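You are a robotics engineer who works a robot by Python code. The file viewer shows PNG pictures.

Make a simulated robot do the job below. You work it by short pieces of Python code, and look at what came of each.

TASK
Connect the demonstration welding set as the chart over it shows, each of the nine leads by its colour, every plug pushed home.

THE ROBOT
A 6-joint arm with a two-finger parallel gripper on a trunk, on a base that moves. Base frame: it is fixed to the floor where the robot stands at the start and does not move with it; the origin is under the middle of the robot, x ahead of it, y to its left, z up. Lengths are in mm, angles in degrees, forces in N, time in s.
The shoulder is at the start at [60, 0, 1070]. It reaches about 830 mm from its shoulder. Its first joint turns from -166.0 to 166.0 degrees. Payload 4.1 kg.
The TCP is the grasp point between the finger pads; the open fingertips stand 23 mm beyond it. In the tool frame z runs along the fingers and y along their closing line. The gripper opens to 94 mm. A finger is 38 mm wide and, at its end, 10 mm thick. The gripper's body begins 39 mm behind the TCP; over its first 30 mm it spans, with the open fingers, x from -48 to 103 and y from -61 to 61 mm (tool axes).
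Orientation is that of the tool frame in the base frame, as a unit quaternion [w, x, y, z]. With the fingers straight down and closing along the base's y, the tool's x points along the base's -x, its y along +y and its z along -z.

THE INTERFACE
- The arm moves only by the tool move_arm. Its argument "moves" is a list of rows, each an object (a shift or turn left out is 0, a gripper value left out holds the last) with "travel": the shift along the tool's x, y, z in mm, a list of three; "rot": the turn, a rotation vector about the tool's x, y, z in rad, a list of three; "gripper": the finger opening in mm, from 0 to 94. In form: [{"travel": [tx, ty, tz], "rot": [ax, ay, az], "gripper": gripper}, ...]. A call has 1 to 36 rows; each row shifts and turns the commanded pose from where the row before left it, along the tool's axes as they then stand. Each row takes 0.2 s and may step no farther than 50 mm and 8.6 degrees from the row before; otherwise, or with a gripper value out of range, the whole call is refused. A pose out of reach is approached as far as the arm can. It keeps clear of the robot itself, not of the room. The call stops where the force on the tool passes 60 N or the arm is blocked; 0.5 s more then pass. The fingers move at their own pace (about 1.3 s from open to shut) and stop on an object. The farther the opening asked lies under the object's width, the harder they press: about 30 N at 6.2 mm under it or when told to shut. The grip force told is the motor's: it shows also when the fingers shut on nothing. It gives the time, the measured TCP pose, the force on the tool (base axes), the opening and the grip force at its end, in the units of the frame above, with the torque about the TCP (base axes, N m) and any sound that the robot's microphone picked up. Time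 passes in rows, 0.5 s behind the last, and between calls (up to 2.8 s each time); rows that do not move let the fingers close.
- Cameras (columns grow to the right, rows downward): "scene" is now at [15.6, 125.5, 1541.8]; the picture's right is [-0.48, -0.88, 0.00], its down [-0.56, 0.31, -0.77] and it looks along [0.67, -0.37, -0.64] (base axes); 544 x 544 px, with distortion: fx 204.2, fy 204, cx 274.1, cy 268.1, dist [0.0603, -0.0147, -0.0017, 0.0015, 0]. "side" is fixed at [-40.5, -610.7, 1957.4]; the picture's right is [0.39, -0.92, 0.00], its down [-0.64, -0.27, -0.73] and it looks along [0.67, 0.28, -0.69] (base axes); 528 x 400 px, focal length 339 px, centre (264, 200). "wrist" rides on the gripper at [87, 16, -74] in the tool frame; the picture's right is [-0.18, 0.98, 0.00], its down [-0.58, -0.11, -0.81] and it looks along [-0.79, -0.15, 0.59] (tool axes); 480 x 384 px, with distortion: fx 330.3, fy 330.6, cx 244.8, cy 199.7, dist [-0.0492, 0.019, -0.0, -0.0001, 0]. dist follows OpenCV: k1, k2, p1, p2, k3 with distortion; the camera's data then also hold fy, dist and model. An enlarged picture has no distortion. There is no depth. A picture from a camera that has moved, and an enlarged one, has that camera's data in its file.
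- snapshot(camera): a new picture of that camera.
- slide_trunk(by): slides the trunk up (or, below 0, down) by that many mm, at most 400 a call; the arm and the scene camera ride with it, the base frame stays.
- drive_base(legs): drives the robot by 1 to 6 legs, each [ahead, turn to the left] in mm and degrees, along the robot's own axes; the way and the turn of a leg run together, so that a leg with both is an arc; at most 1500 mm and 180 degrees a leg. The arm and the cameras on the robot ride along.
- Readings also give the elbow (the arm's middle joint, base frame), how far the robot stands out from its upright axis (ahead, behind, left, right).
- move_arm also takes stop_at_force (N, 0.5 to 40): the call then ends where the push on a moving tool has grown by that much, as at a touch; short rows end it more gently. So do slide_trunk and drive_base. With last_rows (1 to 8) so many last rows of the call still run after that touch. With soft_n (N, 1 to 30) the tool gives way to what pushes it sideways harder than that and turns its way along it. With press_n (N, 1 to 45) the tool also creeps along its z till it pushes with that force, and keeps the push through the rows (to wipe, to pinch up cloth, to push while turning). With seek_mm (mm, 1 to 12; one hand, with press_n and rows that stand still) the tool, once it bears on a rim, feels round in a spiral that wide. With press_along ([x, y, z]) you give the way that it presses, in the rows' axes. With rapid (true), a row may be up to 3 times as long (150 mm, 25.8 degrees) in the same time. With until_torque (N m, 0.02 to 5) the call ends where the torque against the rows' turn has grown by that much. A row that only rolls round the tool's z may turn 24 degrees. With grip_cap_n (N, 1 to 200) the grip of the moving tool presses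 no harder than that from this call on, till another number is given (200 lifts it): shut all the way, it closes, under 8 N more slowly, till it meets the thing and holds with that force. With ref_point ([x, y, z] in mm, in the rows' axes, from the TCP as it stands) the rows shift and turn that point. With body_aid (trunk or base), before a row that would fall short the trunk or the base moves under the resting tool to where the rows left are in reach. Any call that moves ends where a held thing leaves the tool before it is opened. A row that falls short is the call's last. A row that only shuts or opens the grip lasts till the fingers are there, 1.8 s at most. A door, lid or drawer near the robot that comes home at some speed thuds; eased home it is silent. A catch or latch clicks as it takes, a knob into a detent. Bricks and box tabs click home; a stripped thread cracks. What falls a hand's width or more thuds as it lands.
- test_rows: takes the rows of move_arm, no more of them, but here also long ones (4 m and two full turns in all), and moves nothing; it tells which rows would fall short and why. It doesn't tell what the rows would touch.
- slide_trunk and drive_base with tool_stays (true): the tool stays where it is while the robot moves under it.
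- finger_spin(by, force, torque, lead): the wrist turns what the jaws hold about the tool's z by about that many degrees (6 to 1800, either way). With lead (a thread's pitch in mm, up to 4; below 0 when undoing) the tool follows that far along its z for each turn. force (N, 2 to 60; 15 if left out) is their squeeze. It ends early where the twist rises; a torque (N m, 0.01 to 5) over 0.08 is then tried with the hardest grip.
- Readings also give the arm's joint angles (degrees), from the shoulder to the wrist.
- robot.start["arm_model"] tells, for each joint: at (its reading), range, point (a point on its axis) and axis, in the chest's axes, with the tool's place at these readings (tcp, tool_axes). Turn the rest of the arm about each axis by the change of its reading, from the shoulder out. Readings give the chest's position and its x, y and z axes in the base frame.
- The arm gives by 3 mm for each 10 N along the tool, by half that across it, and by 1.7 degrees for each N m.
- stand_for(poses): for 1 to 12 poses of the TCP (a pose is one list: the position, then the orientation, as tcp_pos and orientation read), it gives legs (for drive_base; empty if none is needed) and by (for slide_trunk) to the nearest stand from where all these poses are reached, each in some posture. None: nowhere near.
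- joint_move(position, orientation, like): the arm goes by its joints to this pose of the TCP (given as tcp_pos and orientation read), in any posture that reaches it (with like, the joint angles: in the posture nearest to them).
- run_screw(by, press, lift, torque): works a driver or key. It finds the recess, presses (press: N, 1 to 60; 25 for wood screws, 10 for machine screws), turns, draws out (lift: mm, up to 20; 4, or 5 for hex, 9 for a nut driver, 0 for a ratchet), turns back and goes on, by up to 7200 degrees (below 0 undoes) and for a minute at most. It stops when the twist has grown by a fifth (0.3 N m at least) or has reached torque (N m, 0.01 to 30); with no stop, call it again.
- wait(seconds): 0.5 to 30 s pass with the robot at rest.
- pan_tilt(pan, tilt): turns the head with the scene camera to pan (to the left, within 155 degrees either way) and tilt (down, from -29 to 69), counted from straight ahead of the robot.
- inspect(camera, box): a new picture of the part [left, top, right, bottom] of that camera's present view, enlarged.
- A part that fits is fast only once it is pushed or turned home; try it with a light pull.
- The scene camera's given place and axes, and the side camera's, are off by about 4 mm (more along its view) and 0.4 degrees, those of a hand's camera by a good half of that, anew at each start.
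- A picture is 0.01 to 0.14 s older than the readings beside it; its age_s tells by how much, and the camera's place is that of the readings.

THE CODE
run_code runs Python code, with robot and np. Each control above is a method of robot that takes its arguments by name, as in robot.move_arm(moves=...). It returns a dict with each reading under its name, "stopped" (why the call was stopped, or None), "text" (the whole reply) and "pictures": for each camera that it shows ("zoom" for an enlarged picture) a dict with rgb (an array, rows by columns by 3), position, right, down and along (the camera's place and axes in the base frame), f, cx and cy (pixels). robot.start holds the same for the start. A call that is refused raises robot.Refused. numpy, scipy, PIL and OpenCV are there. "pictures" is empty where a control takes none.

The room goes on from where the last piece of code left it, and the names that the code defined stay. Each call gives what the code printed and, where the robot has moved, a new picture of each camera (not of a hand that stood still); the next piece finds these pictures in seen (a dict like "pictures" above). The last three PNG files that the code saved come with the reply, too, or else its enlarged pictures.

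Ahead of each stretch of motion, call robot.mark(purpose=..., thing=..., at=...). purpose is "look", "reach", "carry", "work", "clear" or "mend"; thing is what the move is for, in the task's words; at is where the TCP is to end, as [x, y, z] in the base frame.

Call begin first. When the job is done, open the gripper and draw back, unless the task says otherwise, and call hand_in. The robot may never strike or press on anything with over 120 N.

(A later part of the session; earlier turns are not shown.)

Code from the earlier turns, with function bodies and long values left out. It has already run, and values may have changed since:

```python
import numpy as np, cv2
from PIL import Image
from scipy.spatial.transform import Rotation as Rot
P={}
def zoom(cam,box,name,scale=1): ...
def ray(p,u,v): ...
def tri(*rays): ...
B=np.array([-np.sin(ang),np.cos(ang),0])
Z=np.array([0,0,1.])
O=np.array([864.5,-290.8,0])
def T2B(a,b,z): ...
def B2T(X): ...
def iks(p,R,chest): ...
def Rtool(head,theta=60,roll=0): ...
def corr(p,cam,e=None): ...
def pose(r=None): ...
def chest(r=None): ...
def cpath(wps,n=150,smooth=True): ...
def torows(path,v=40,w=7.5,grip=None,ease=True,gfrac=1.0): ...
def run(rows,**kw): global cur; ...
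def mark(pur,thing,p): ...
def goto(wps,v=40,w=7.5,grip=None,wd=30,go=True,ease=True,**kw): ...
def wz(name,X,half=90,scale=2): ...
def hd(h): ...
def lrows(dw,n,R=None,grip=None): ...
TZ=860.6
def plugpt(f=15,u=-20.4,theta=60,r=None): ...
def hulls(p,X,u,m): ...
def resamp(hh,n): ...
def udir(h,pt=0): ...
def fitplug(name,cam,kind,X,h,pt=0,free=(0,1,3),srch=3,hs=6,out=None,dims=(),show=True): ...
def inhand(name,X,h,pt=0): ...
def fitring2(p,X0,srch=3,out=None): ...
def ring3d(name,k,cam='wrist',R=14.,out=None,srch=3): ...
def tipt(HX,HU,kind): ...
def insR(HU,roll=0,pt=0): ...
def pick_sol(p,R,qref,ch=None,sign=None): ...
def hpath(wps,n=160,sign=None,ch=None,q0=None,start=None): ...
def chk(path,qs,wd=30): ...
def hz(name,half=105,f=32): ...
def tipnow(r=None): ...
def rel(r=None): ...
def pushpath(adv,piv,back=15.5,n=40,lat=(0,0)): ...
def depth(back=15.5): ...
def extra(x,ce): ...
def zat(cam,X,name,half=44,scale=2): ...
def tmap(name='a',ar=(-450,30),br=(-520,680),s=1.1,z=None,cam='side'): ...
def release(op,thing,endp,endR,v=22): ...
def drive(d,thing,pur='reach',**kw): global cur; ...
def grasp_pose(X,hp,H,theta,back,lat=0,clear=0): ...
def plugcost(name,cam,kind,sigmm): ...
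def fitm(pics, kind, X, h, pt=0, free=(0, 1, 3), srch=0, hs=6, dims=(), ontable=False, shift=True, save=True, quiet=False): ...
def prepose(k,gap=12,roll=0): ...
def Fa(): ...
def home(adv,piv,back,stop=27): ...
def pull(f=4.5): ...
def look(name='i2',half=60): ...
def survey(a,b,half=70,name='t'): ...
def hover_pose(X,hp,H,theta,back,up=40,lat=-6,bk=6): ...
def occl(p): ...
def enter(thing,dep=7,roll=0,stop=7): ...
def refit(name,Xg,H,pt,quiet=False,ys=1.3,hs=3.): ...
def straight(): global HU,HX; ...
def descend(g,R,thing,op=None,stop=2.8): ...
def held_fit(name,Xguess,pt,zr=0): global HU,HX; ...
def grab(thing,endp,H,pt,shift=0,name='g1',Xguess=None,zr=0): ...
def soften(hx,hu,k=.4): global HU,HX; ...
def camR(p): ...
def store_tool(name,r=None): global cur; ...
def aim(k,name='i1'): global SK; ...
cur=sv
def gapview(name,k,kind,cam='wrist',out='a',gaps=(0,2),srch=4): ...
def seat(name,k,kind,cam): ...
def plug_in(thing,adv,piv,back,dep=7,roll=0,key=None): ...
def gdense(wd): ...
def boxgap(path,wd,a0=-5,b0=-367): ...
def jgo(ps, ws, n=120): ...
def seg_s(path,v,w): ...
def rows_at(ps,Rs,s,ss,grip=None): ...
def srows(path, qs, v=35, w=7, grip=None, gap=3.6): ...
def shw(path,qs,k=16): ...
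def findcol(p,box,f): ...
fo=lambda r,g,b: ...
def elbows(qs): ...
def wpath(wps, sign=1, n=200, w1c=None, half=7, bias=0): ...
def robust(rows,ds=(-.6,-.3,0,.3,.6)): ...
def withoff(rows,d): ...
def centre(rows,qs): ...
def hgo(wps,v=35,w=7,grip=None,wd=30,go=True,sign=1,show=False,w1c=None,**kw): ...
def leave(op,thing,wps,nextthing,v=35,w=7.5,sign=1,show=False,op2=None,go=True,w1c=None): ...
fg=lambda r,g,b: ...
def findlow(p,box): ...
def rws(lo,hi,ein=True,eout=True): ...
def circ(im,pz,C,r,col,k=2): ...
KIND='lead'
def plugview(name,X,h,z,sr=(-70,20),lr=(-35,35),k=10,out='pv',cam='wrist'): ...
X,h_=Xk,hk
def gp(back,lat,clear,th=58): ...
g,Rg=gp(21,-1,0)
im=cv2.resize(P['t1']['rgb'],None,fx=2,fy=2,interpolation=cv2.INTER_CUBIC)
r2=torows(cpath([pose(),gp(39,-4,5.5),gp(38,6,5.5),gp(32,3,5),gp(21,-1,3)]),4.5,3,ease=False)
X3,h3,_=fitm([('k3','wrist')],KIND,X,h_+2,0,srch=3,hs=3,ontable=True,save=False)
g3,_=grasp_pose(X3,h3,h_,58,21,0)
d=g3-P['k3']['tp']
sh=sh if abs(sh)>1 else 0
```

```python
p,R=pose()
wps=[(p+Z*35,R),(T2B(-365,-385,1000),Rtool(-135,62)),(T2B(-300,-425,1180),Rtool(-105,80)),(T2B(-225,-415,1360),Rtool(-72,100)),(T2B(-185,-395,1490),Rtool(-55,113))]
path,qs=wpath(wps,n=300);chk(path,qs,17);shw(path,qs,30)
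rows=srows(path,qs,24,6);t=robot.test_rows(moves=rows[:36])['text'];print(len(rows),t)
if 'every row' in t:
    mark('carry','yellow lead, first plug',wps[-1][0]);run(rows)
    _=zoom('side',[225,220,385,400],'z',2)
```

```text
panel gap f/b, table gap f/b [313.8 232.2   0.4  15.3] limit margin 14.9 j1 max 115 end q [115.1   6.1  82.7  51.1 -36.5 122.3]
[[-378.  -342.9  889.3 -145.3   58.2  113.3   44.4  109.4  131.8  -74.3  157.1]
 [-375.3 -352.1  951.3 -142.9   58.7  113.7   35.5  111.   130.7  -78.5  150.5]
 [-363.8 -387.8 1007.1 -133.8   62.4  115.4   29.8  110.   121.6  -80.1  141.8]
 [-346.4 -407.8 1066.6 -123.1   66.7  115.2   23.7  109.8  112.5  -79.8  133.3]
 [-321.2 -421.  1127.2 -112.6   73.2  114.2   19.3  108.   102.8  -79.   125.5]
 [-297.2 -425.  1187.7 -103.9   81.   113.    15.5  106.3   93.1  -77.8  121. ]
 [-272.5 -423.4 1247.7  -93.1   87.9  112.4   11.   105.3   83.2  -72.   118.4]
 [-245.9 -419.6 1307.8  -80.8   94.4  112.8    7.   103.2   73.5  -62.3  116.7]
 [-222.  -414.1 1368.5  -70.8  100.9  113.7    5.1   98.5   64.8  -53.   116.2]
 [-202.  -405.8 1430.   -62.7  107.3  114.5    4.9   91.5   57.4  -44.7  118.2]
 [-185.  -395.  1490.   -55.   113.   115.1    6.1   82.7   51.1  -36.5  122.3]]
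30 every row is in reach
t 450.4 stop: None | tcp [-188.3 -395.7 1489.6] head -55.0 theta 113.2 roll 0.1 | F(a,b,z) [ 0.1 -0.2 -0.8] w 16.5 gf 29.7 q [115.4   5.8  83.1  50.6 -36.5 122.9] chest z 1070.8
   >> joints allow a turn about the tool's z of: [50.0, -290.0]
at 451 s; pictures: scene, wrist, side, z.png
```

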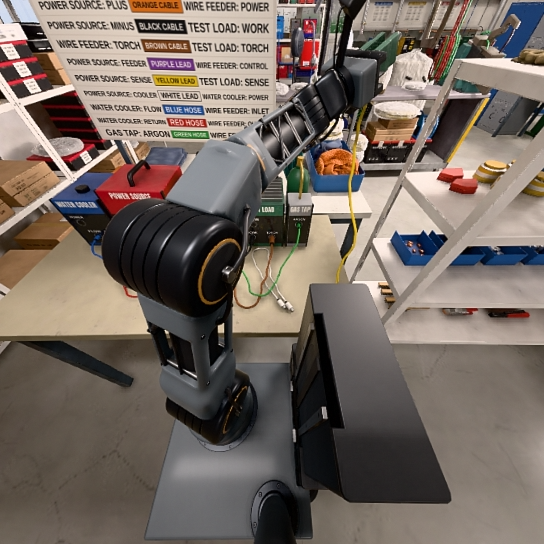

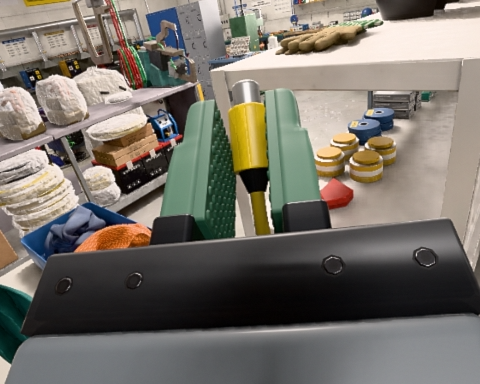

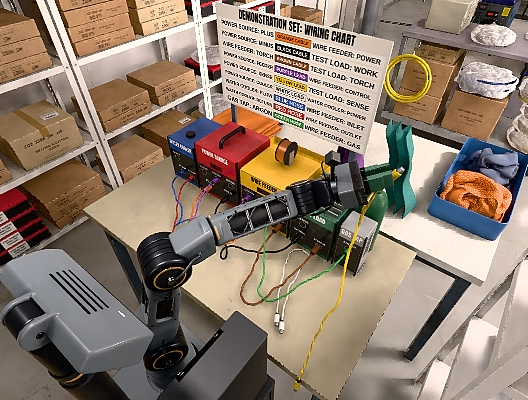

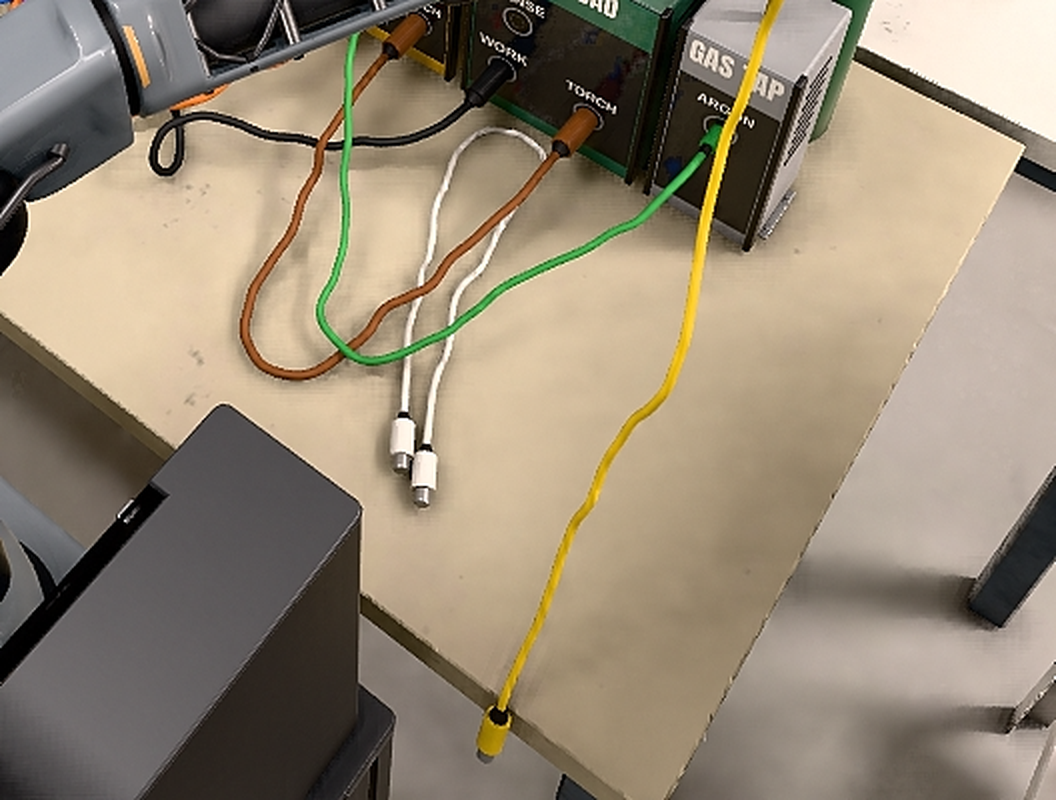

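```python
top=(T2B(-192,-390,1578),Rtool(-52,122))
path,qs=wpath([top]);rows=torows(path,5,2);t=robot.test_rows(moves=rows)['text'];print(len(rows),t)
if 'every row' in t:
    mark('carry','yellow lead, first plug',top[0]);run(rows)
    _=zoom('side',[225,220,385,400],'z',2)
```

```text
20 every row is in reach
t 455.9 stop: None | tcp [-192.1 -391.9 1577. ] head -51.9 theta 121.6 roll -0.1 | F(a,b,z) [-0.9  0.5 -0.6] w 16.5 gf 30.3 q [116.9   9.1  67.5  47.8 -29.4 122.3] chest z 1070.8
   >> joints allow a turn about the tool's z of: [50.0, -290.0]
at 456 s; pictures: scene, wrist, side, z.png
```

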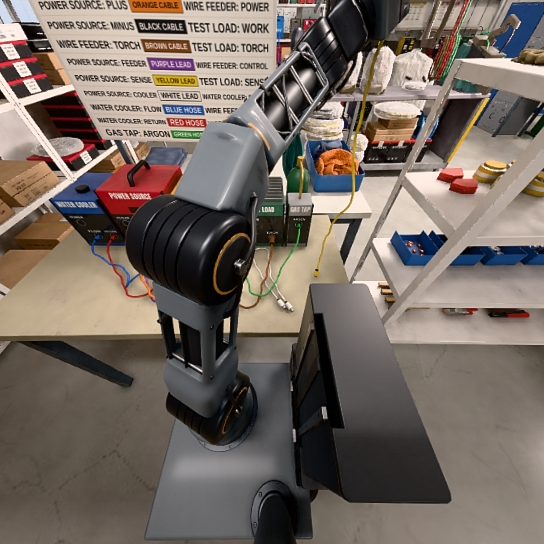

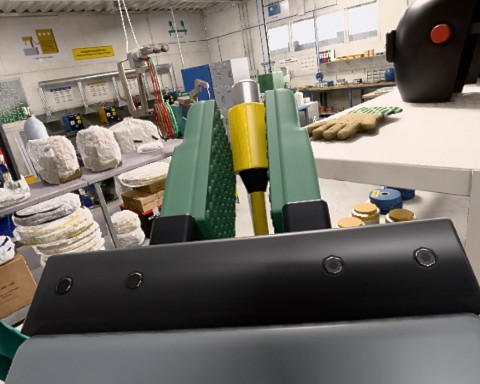

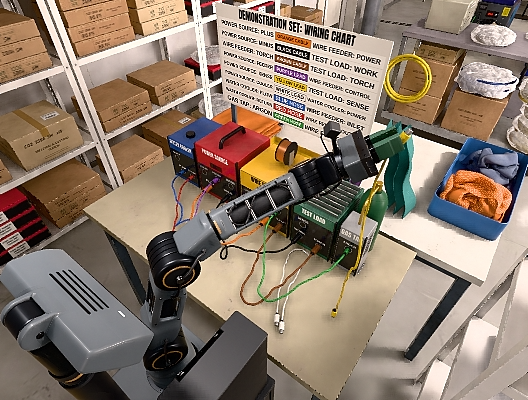

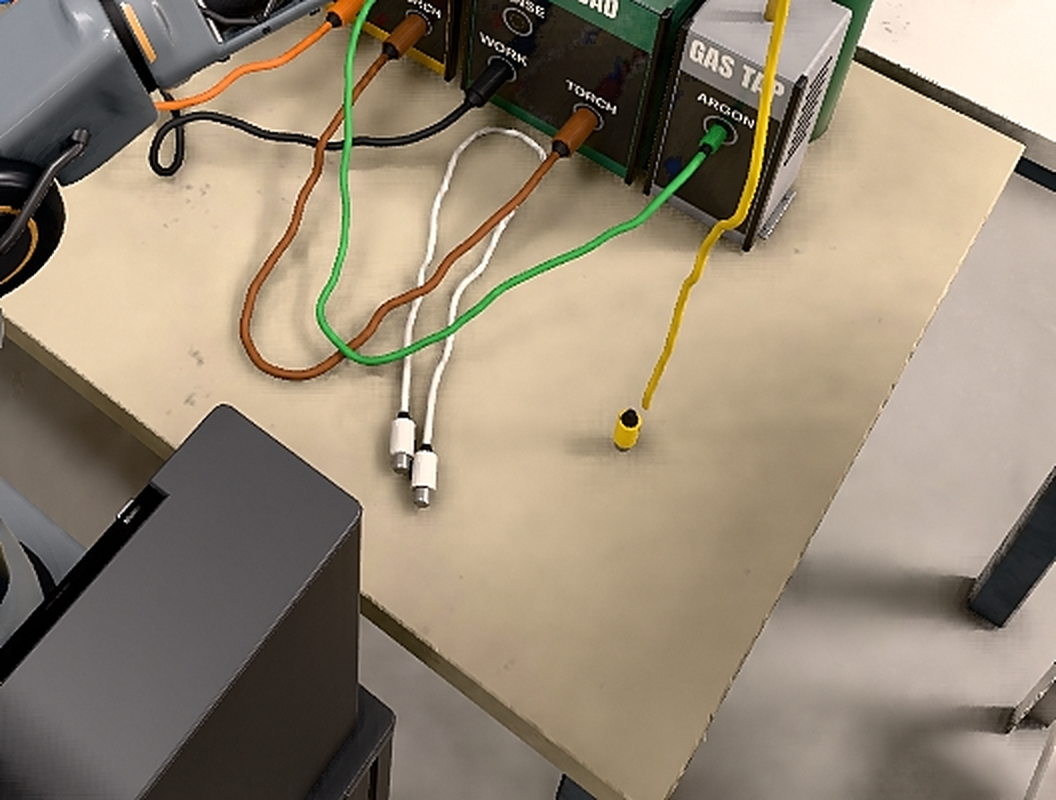

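```python
fg=lambda r,g,b:(r>b+90)&(g>b+70)&(b<60)
a_=findlow(seen['side'],(305,285,380,350));b_=findlow(seen['scene'],(300,255,345,283));print(a_,b_)
X_,e=tri(ray(corr(seen['side'],'side'),*a_),ray(corr(seen['scene'],'scene'),*b_));print(B2T(X_),e)
for roll in(0,4):
    pre=prepose('PS.SENSE',roll=roll);print(roll,iks(*pre,chest()),iks(pre[0]+hd(0)*26,pre[1]@Rot.from_rotvec([0,np.radians(7),0]).as_matrix(),chest()))
pre=prepose('PS.SENSE',roll=0)
wps=[(T2B(-228,-392,1545),Rtool(-54,118)),(T2B(-225,-280,1500),Rtool(-48,110)),(T2B(-205,-120,1455),Rtool(-35,100)),(T2B(-180,40,1355),Rtool(-20,85)),(T2B(-145,175,1195),Rtool(-8,68)),(T2B(-100,242,1060),None),pre]
path,qs=wpath(wps,n=320);chk(path,qs,17);shw(path,qs,32)
tipY=T2B(-260,-385,865);print([round(np.linalg.norm(p_-tipY)) for p_,_ in path[::32]])
print(robot.test_rows(moves=torows(path,45,8))['text'])
```

```text
(np.float64(333.1875), np.float64(314.1875)) (np.float64(315.75), np.float64(273.3333333333333))
[-202.9 -378.7  894.8] [3.2017726385334284, 3.2017726385333987]
0 [array([ 52.2,  46.6,  77.3, -83.1,  31.7, -75.8]), array([ 52.2,  46.6,  77.3,  96.9, -31.7, 104.2])] [array([ 53.2,  50.7,  73.3, -96.1,  33.3, -65.2]), array([ 53.2,  50.7,  73.3,  83.9, -33.3, 114.8])]
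4 [array([ 52.8,  45.8,  78.8, -85.9,  29.1, -70. ]), array([ 52.8,  45.8,  78.8,  94.1, -29.1, 110. ])] [array([ 53.7,  50. ,  74.6, -99. ,  31.4, -59. ]), array([ 53.7,  50. ,  74.6,  81. , -31.4, 121. ])]
panel gap f/b, table gap f/b [ 24.6  51.9 118.8 133.7] limit margin 44.6 j1 max 119 end q [ 52.2  46.6  77.3  96.9 -31.7 104.2]
[[-192.1 -391.9 1577.   -51.9  121.6  117.     8.8   68.2   47.   -29.7  123.1]
 [-229.  -358.5 1524.1  -52.8  115.3  113.9   -3.6   88.9   50.7  -34.7  121.2]
 [-223.2 -257.1 1493.   -46.4  108.6   98.5  -11.1   98.4   64.2  -40.6  108.4]
 [-211.3 -163.5 1469.2  -39.3  103.1   83.3  -12.6  101.    73.5  -47.1   99.6]
 [-198.8  -75.7 1434.5  -30.3   96.3   70.8  -11.   101.9   81.   -50.4   97.4]
 [-186.4    6.2 1382.   -22.8   88.5   61.    -6.5  102.3   87.3  -52.1   97. ]
 [-172.5   77.1 1320.3  -16.8   80.7   54.7    0.6  101.2   92.5  -51.6   97.4]
 [-157.8  140.  1246.4  -11.1   72.4   51.     9.2   99.4   97.2  -47.7   99.8]
 [-137.7  192.  1167.8   -6.3   66.2   49.3   20.    95.5   98.4  -43.1  101.8]
 [-111.7  236.  1083.7   -1.7   61.    48.9   32.8   88.6   98.1  -37.8  103.2]
 [ -61.6  249.5 1007.7    0.2   58.2   52.2   46.6   77.3   96.9  -31.7  104.2]]
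[715, 660, 642, 645, 651, 653, 655, 657, 663, 675]
every row is in reach
at 458 s; pictures: scene, wrist, side
```

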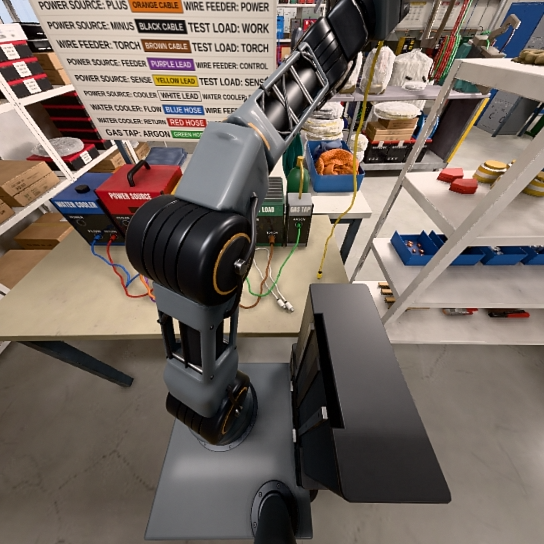

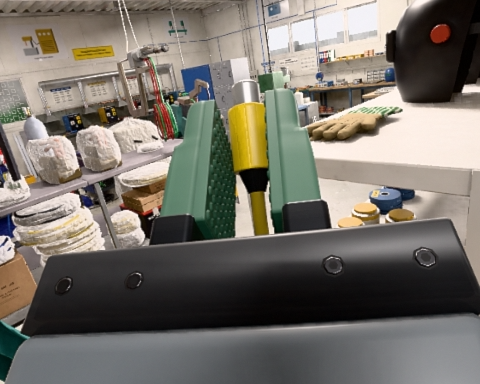

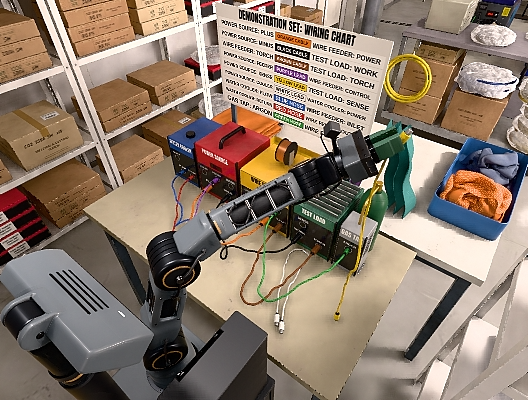

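```python
wps=[(T2B(-235,-392,1552),Rtool(-54,118)),(T2B(-232,-280,1505),Rtool(-48,110)),(T2B(-210,-120,1455),Rtool(-35,100)),(T2B(-182,40,1355),Rtool(-20,85)),(T2B(-145,175,1195),Rtool(-8,68)),(T2B(-100,242,1060),None),pre]
path,qs=wpath(wps,n=400);chk(path,qs,17)
ps_,Rs_,s_=seg_s(path,34,7);k=np.interp((ps_-O)@B,[-400,-375,-280,300],[4,3,1,1]);s2=np.r_[0,np.cumsum(np.diff(s_)*k[1:])]
rows=rws(0,s2[-1]);print(len(rows))
mark('carry','yellow lead, first plug',pre[0]);run(rows)
if np.linalg.norm(pose()[0]-pre[0])<8: hx,hu=aim('PS.SENSE')
_=zoom('side',[195,190,375,370],'z',2)
```

```text
panel gap f/b, table gap f/b [ 24.6  51.9 118.8 133.7] limit margin 44.0 j1 max 119 end q [ 52.2  46.6  77.3  96.9 -31.7 104.2]
40
t 465.7 stop: None | tcp [-113.4  233.6 1094. ] head -2.3 theta 61.6 roll -1.4 | F(a,b,z) [ 0.  -0.4  0.4] w 16.5 gf 30.3 q [ 49.   31.6  88.6  98.7 -38.4 102.3] chest z 1069.7
   >> joints allow a turn about the tool's z of: [70.0, -270.0]
t 467.1 stop: None | tcp [ -56.9  250.6 1011.5] head 0.2 theta 58.6 roll -0.3 | F(a,b,z) [ 0.  -0.4 -0.7] w 16.5 gf 30.4 q [ 52.4  46.9  76.2  97.7 -31.9 102.7] chest z 1069.7
   >> joints allow a turn about the tool's z of: [70.0, -270.0]
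i1 PS.SENSE on plane [ -7.4 249.1 991.5] r 13.46 hw 1.24 score 49 by size [ -6.  249.4 988.6]
i1 [0.21, -0.2, 36.06] [0.527, -0.019, 0.85] corner ahead of barrel -1.2 score 4.42
tip moved in hand [-0.2 -0.7 -0.3] tip rel [-7.8  0.2  3.8]
at 467 s; pictures: scene, wrist, side, i1.png, z.png
```

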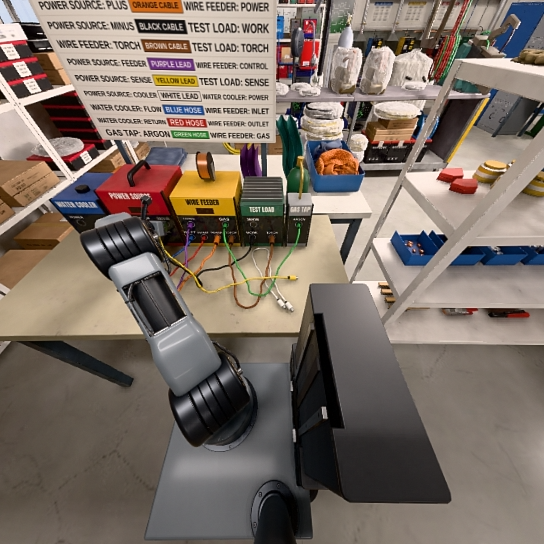

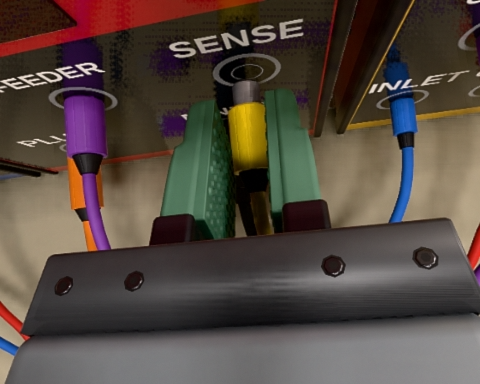

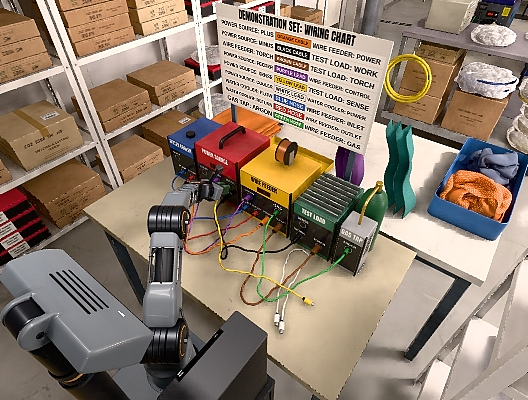

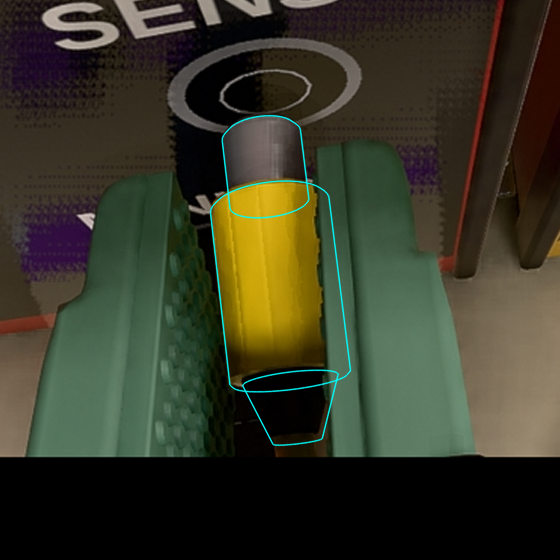

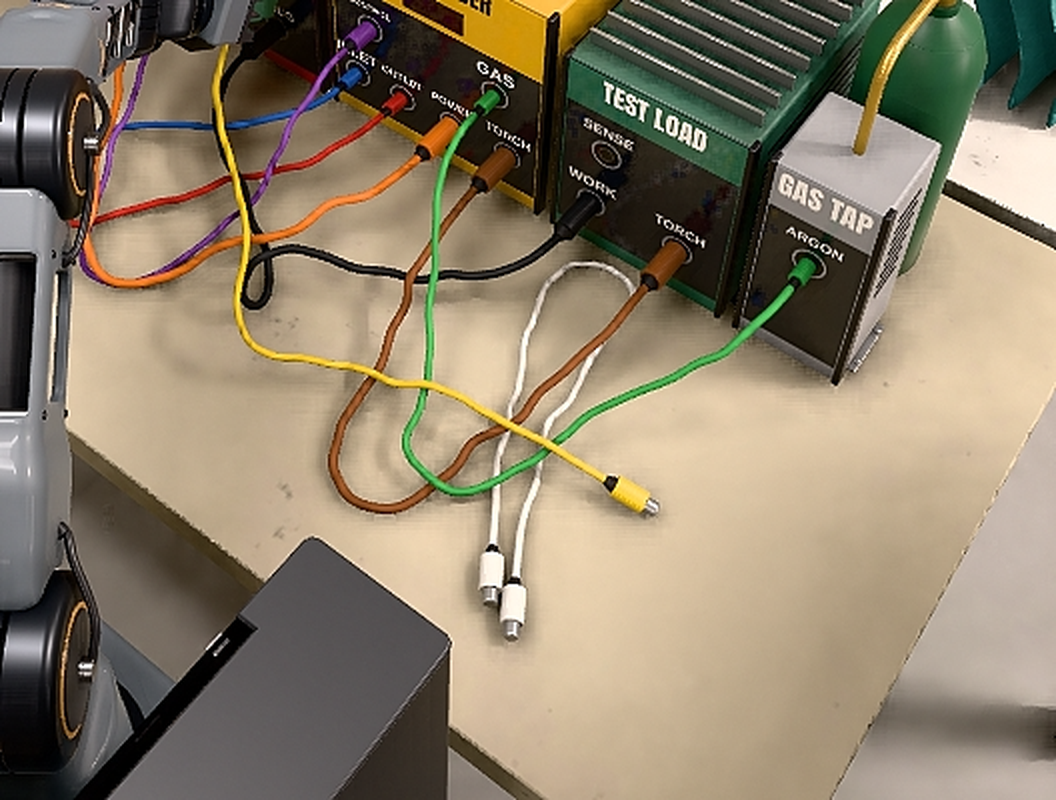

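```python
soften(hx,hu)
plug_in('yellow lead, first plug',16.5,5,21,dep=5,roll=0,key='PS.SENSE')
```

```text
t 468.9 stop: None | tcp [ -46.5  249.4 1007. ] head -0.3 theta 58.5 roll 0.0 | F(a,b,z) [-4.1 -1.2  1.8] w 16.5 gf 29.8 q [ 53.1  48.9  73.2  99.1 -31.7 101.2] chest z 1069.7
   >> joints allow a turn about the tool's z of: [70.0, -270.0]
tip rel [ 1.5  0.2 -0.4]
t 470.6 stop: None | tcp [ -39.6  249.5 1005.7] head -0.4 theta 62.3 roll 0.1 | F(a,b,z) [-19.4  -3.6   0.6] w 16.5 gf 29.6 q [ 53.2  50.7  72.2  91.  -32.7 108.6] chest z 1069.8
   >> joints allow a turn about the tool's z of: [60.0, -280.0]
   >> heard: snap
depth [ 9.6  0.3 -1.1] [0.03, 0.38, -0.04]
t 471.8 stop: None | tcp [ -39.9  249.1 1005.2] head -0.3 theta 63.3 roll 0.3 | F(a,b,z) [ 4.2  1.1 -0.5] w 16.3 gf 29.9 q [ 53.   50.   73.9  87.5 -32.7 112.1] chest z 1069.8
   >> mean force: [2.98, 1.54, -0.3]
   >> joints allow a turn about the tool's z of: [60.0, -280.0]
[0.2 0.5]
at 472 s; pictures: scene, wrist, side, i2.png
```

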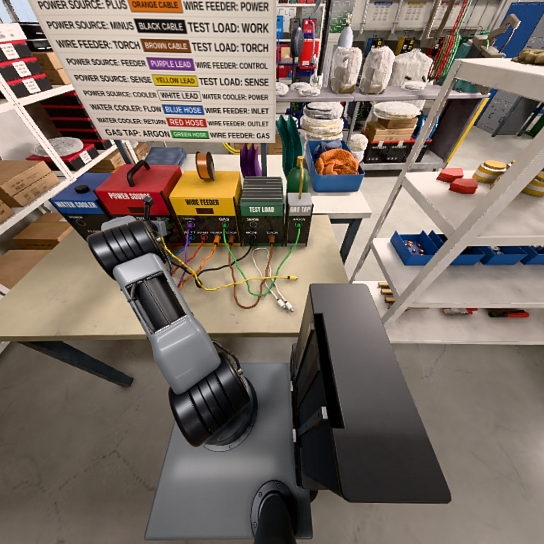

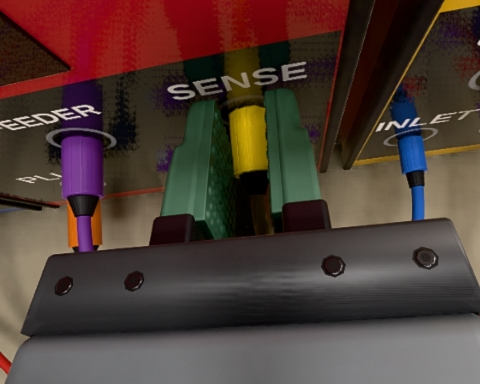

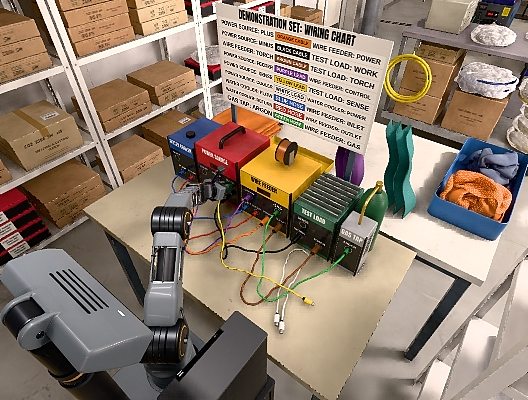

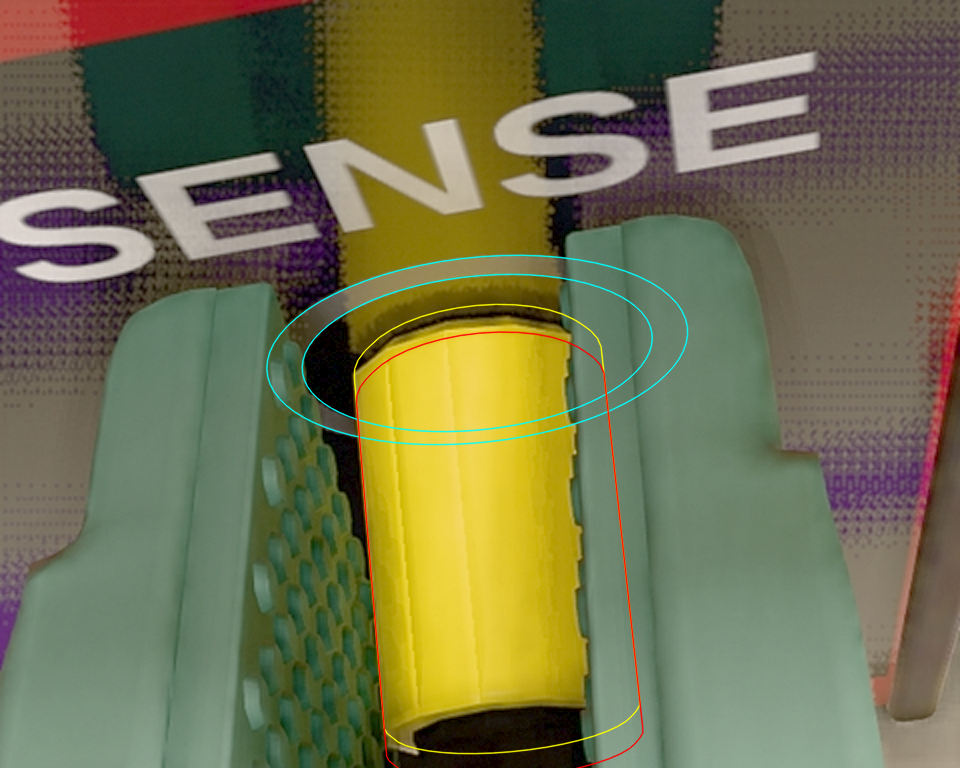

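```python
survey(-215,-250,80)
Xb,hb,pb_=fitm([('t1','side'),('t2','scene')],KIND,T2B(-207,-297,TZ+8.85),-88,-5,free=(0,1,3,4),srch=9,hs=6,ontable=True)
print(iks(*grasp_pose(Xb,hb,hb,58,21),chest()))
for roll in(-25,-20,-15,0,10,15,20):
    pre=prepose('TL.SENSE',roll=roll);print(roll,[q for q in iks(*pre,chest()) if q[3]>0],[q for q in iks(pre[0]+hd(0)*26,pre[1]@Rot.from_rotvec([0,np.radians(5),0]).as_matrix(),chest()) if q[3]>0])
```

```text
t1 barrel front [-202.5 -294.6  869.5] head -78.4 pitch -14.9 score 11.09 {} [ 1.8 -1.1]
[array([ 93.9,  42.5, 113.5, -89.2,  54.9, -28.6]), array([ 93.9,  42.5, 113.5,  90.8, -54.9, 151.4])]
-25 [array([ 87.6,  30.1, 109.1,  38.9, -24.8, 123.5])] [array([ 88.5,  34.1, 104.8,  28.8, -27.3, 132.2])]
-20 [array([ 88.8,  29.6, 109.1,  33.3, -21.9, 132.3])] [array([ 89.5,  33.6, 104.8,  23.6, -25.1, 140.9])]
-15 [array([ 90. ,  29.2, 109.1,  25.5, -19.3, 143.1])] [array([ 90.5,  33.3, 104.8,  17.1, -23.2, 150.7])]
0 [] []
10 [array([ 96.4,  29.3, 108.4, 146.3,  18.8,  37.6])] [array([ 95.9,  33.3, 104.2, 155.2,  22.7,  29.6])]
15 [array([ 97.6,  29.7, 108.2, 138.2,  21.2,  48.9])] [array([ 96.9,  33.7, 104. , 148.4,  24.4,  39.8])]
20 [array([ 98.8,  30.2, 107.9, 132.2,  24.1,  58. ])] [array([ 97.9,  34.1, 103.8, 142.9,  26.5,  48.7])]
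at 472 s; pictures: survey_t.png, fit_t1.png
```

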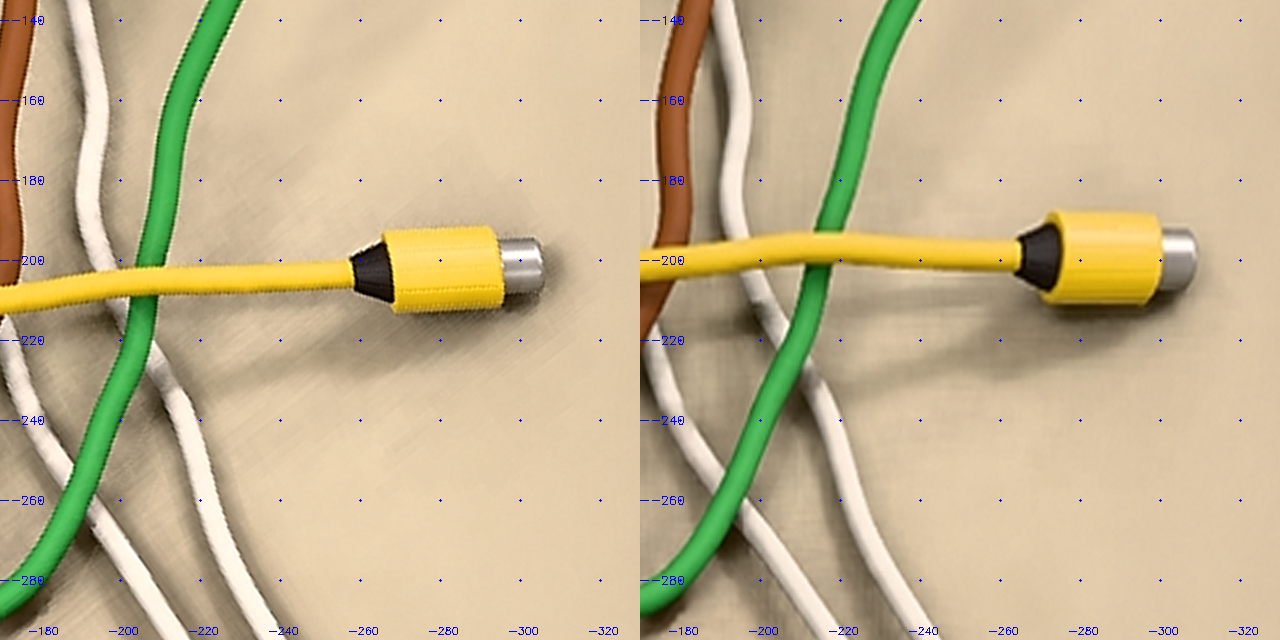

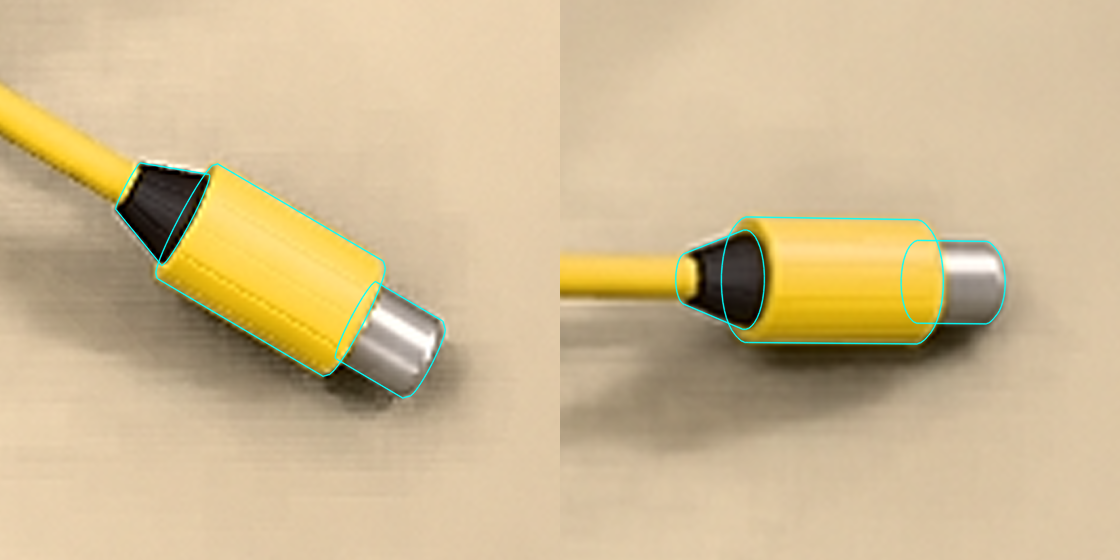

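```python
def gpose(X,h,pt,rel_=58,back=21,deep=10,lat=0):
    # finger corner placed relative to a pitched plug
    R=Rtool(h,rel_+pt);u=udir(h,pt);n=udir(h,pt+90)
    return X-u*back-n*deep+hd(h+90)*lat-R@np.array([-18.5,0,23]),R
g,Rg=gpose(Xb,hb,-16);print(B2T(g),iks(g,Rg,chest()))
hv=(g+Z*36-hd(hb)*8+hd(hb+90)*-5,Rg)
wps=[(T2B(-115,190,1075),None),(T2B(-190,-20,1060),None),(T2B(-210,-200,1000),None),hv]
leave(28,'yellow lead, first plug',wps,'yellow lead, second plug',op2=31,show=True,v=40)
wz('k1',Xb-hd(hb)*10,100)
X,h_,pt_=fitm([('k1','wrist'),('t1','side'),('t2','scene')],KIND,Xb,hb,-16,free=(0,1,3,4),srch=4.5,hs=3,ontable=True)
```

```text
[-207.4 -270.5  895.1] [array([ 98.9,  36.8, 112.5, -74. ,  40.8, -47.1]), array([ 98.9,  36.8, 112.5, 106. , -40.8, 132.9])]
panel gap f/b, table gap f/b [ 2.1 39.3 40.7 77. ] limit margin 22.3 j1 max 98 end q [ 98.1  30.7 114.7 110.7 -42.4 127.6]
[[ -38.8  249.8 1005.7   -0.3   63.3   52.9   50.2   73.4   87.9  -32.9  111.8]
 [ -78.5  235.6 1051.5   -1.3   62.6   51.4   39.1   84.4   90.6  -34.6  111. ]
 [-116.2  188.3 1075.    -4.9   60.4   52.4   28.3   97.    93.1  -35.9  111. ]
 [-144.3  135.4 1073.4   -9.9   57.5   54.7   21.3  106.7   95.6  -37.2  111.3]
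 [-166.7   73.2 1069.3  -16.8   55.    58.8   15.5  114.8   98.1  -38.5  111.9]
 [-183.7    9.1 1063.3  -25.3   53.    64.4   11.4  120.6  100.4  -39.6  112.9]
 [-195.7  -52.1 1054.8  -34.9   51.1   70.8    9.6  123.9  102.7  -40.5  114.4]
 [-203.3 -115.4 1037.8  -46.1   49.    78.6   11.   124.6  104.9  -41.3  116.6]
 [-208.1 -175.1 1013.4  -57.7   46.8   86.3   15.2  123.   107.   -41.9  119.4]
 [-211.8 -224.7  980.3  -68.6   44.5   92.9   21.6  119.7  108.9  -42.3  123.2]
 [-213.9 -263.7  931.1  -78.4   42.    98.1   30.7  114.7  110.7  -42.4  127.6]]
t 473.6 stop: None | tcp [ -41.1  249.6 1004.6] head -0.2 theta 63.2 roll 0.2 | F(a,b,z) [ 0.2 -0.   0.9] w 28.8 gf 0.0 q [ 53.1  50.   73.8  87.9 -32.8 111.7] chest z 1069.8
   >> mean force: [1.08, -0.25, 0.56]
   >> joints allow a turn about the tool's z of: [60.0, -280.0]
t 477.9 stop: None | tcp [-216.6 -265.   931.2] head -78.6 theta 42.0 roll -0.1 | F(a,b,z) [-0.6 -0.2  0.5] w 31.7 gf 0.1 q [ 98.4  30.6 115.  110.6 -42.4 127.4] chest z 1069.9
   >> joints allow a turn about the tool's z of: [40.0, -300.0]
k1 barrel front [-201.7 -298.6  869.5] head -77.2 pitch -16.8 score 15.84 {} [-3.9 -1.8 -2.2 -0.5]
at 478 s; pictures: scene, wrist, side, fit_k1.png
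```

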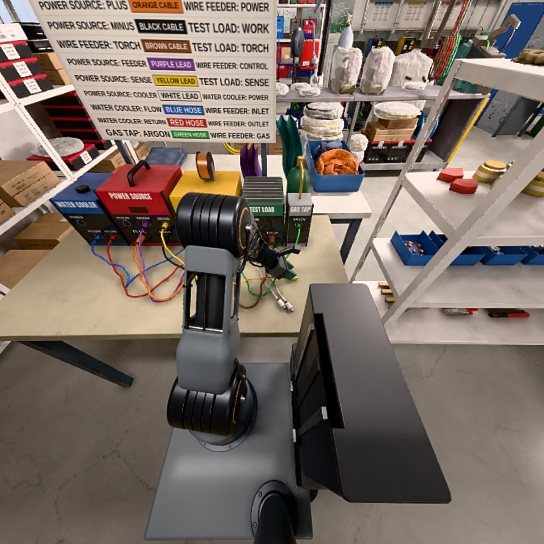

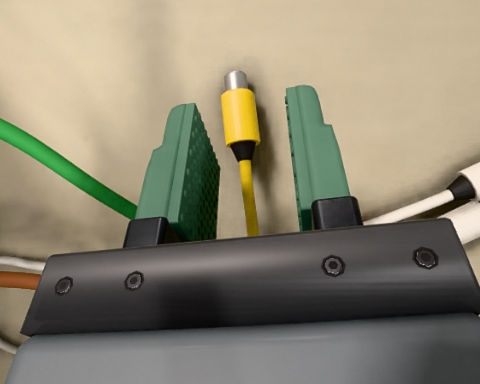

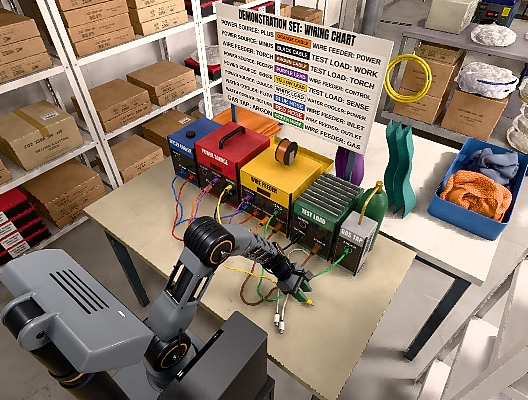

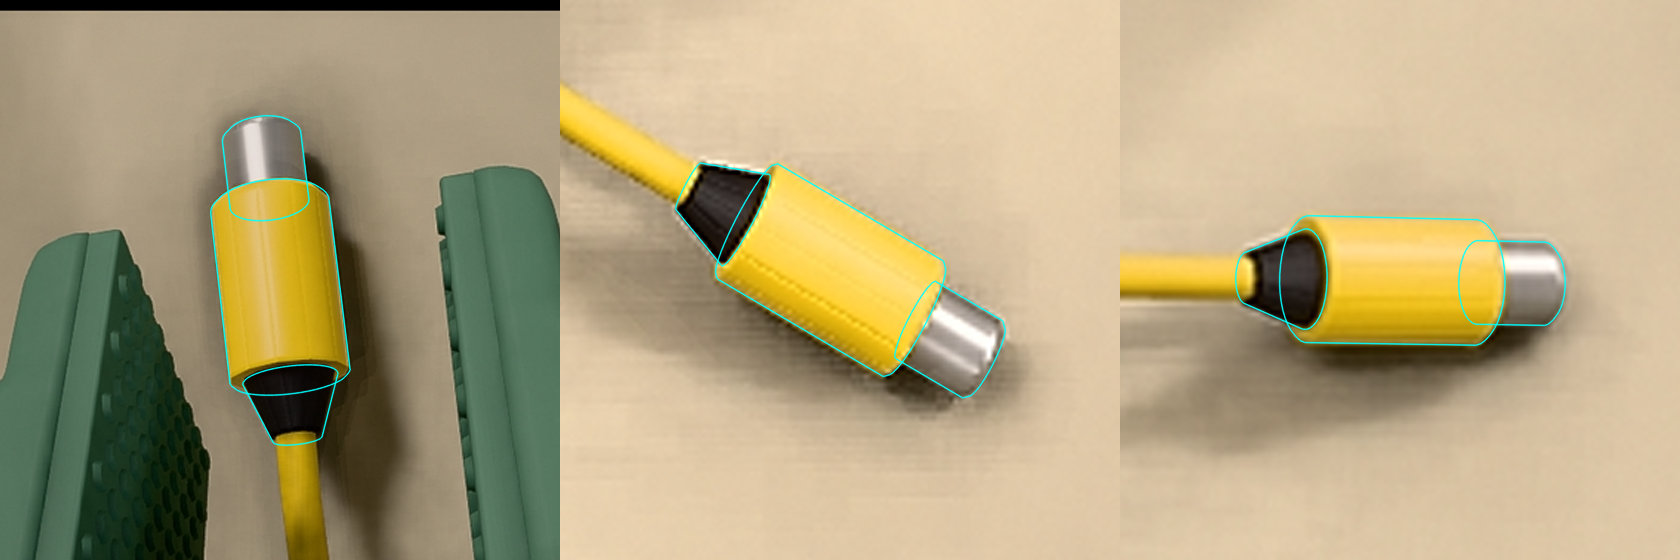

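```python
X=X+Z*.2
g,Rg=gpose(X,h_,-17,back=21.5,deep=10.5)
mark('reach','yellow lead, second plug',g)
run(torows(cpath([pose(),(g+Z*18,Rg),(g,Rg)]),5,3,ease=True),stop_at_force=3);d=pose()[0]-g;print(d@hd(h_),d@hd(h_+90),d[2])
if cur['stopped'] is None or d[2]<2:
    z1=pose()[0][2]
    mark('carry','yellow lead, second plug',T2B(-39,-119.3,1005));run([{'gripper':0},{'gripper':0}])
    wz('g1',X-hd(h_)*5,105);p,R=pose();t_=np.arccos(-R[2,2]);zt=np.mean([z1,p[2],g[2]]);print(z1,p[2],g[2])
    zr=X[2]-(zt-23*np.cos(t_)-18.3*np.sin(t_)+8.85);held_fit('g1',X,-17,zr);straight()
    zat('side',X-hd(h_)*8,'t1')
```

```text
t 480.4 stop: None | tcp [-206.5 -273.8  895.9] head -77.1 theta 41.0 roll -0.0 | F(a,b,z) [-0.5  0.5  0.7] w 31.7 gf 0.1 q [ 99.8  36.5 112.4 106.1 -39.1 130.8] chest z 1069.9
   >> joints allow a turn about the tool's z of: [40.0, -300.0]
-0.5782872189404554 0.8179748810068864 0.5097959046247524
t 481.4 stop: None | tcp [-206.4 -273.4  895.8] head -77.1 theta 41.0 roll -0.0 | F(a,b,z) [0.  0.  0.3] w 16.1 gf 30.2 q [ 99.8  36.5 112.4 106.1 -39.2 130.8] chest z 1069.9
   >> mean force: [-0.04, -0.05, 0.21]
   >> joints allow a turn about the tool's z of: [40.0, -300.0]
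895.9 895.9913552386955 895.3902040953752
g1 [1.82, -0.18, 36.17] [0.53, -0.012, 0.848] corner ahead of barrel -2.1 score 4.71
at 481 s; pictures: scene, wrist, side, g1.png, t1.png
```

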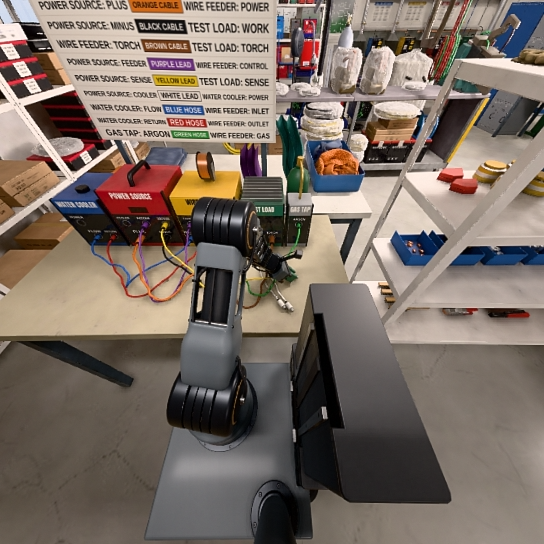

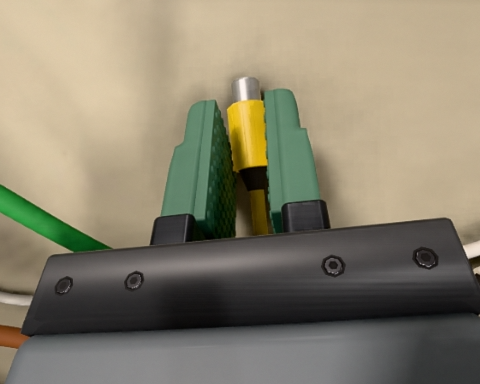

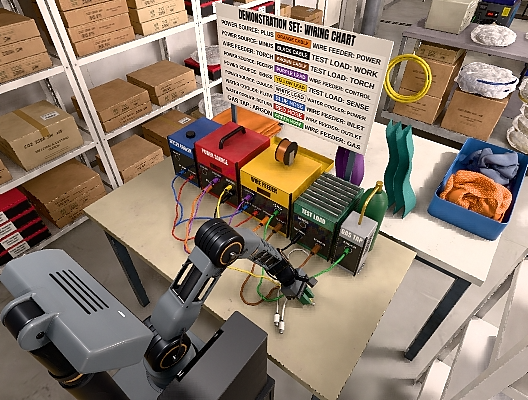

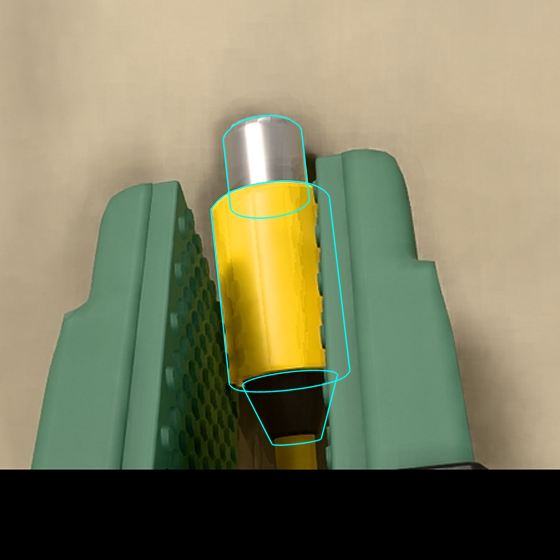

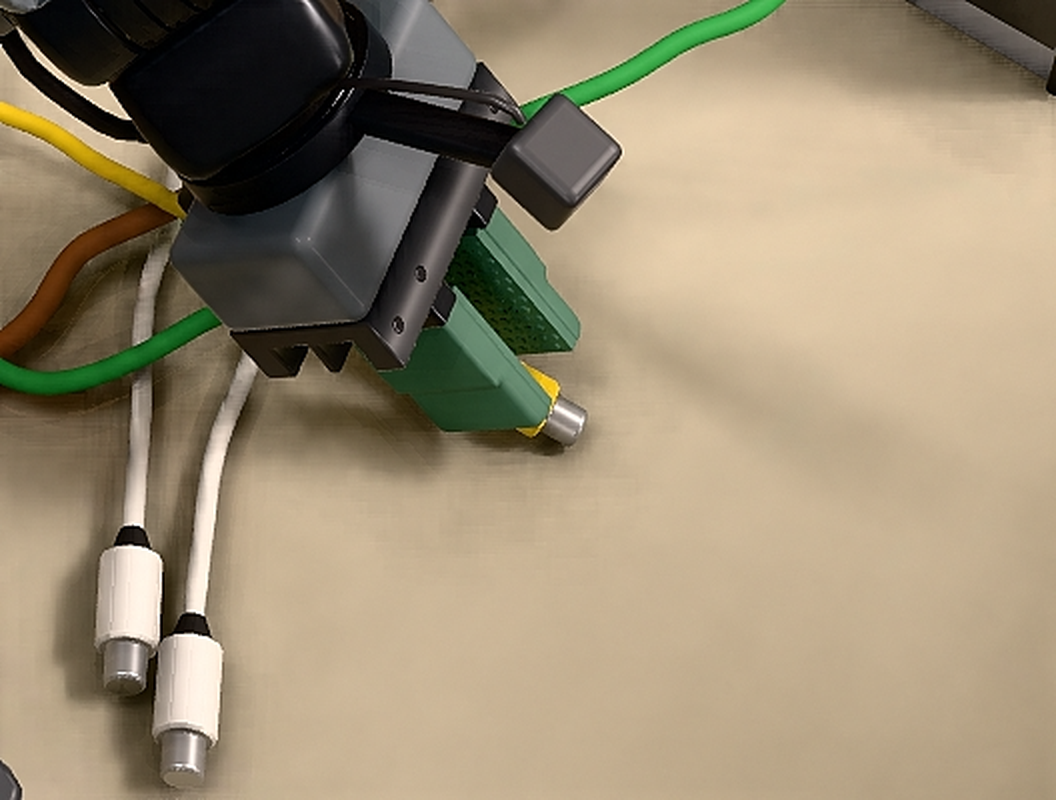

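```python
pre=prepose('TL.SENSE',roll=-20);p,R=pose()
wps=[(p+Z*40,R),(T2B(-170,-220,1005),None),(T2B(-110,-140,1025),None),pre]
mark('carry','yellow lead, second plug',pre[0])
hgo(wps,v=24,w=6.5,wd=17,show=True)
if np.linalg.norm(pose()[0]-pre[0])<8: hx,hu=aim('TL.SENSE')
```

```text
panel gap f/b, table gap f/b [25.1 51.9  5.5 43.1] limit margin 30.8 j1 max 100 end q [ 88.9  29.7 109.1  33.  -21.4 132.3]
[[-206.6 -273.7  896.   -77.1   41.    99.7   36.5  112.5  106.3  -39.3  130.8]
 [-206.6 -273.7  926.7  -77.1   40.8   99.7   32.2  112.6  111.6  -40.8  123.9]
 [-204.  -269.9  953.2  -76.2   41.8   99.1   28.2  113.7  111.8  -40.9  123.1]
 [-192.9 -253.3  978.5  -72.1   43.9   96.9   24.8  114.6  109.9  -40.5  123.2]
 [-177.8 -231.1  998.4  -65.8   46.6   94.    22.6  115.   106.1  -39.6  123.4]
 [-163.2 -209.8 1009.3  -58.    49.5   91.5   21.7  115.4  100.1  -38.2  123.8]
 [-147.5 -184.6 1017.4  -48.4   52.7   88.9   21.3  116.    91.9  -36.2  124.6]
 [-129.5 -159.  1023.   -37.4   56.    87.    21.5  116.2   81.2  -33.6  125.7]
 [-108.9 -139.3 1025.   -25.8   58.9   86.5   22.8  115.4   67.7  -30.2  127.4]
 [ -85.5 -124.5 1018.5  -13.3   60.4   87.4   25.7  113.1   51.4  -26.1  129.6]
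 [ -60.7 -113.2 1005.3    0.2   60.1   88.9   29.7  109.1   33.   -21.4  132.3]]
t 485.8 stop: None | tcp [ -60.5 -110.9 1006. ] head 0.1 theta 60.5 roll -20.0 | F(a,b,z) [-0.2 -0.3  0.4] w 16.5 gf 30.2 q [ 89.   29.6 109.3  31.9 -21.8 133.2] chest z 1069.9
   >> joints allow a turn about the tool's z of: [40.0, -300.0]
i1 TL.SENSE on plane [  -5.9 -119.2  995.7] r 13.07 hw 1.22 score 60 by size [  -2.2 -120.8  989.2]
i1 [1.85, -0.02, 36.21] [0.533, -0.008, 0.846] corner ahead of barrel -2.0 score 4.41
tip moved in hand [ 0.1 -0.4  0. ] tip rel [-13.7   2.3   1.8]
at 486 s; pictures: scene, wrist, side, i1.png
```

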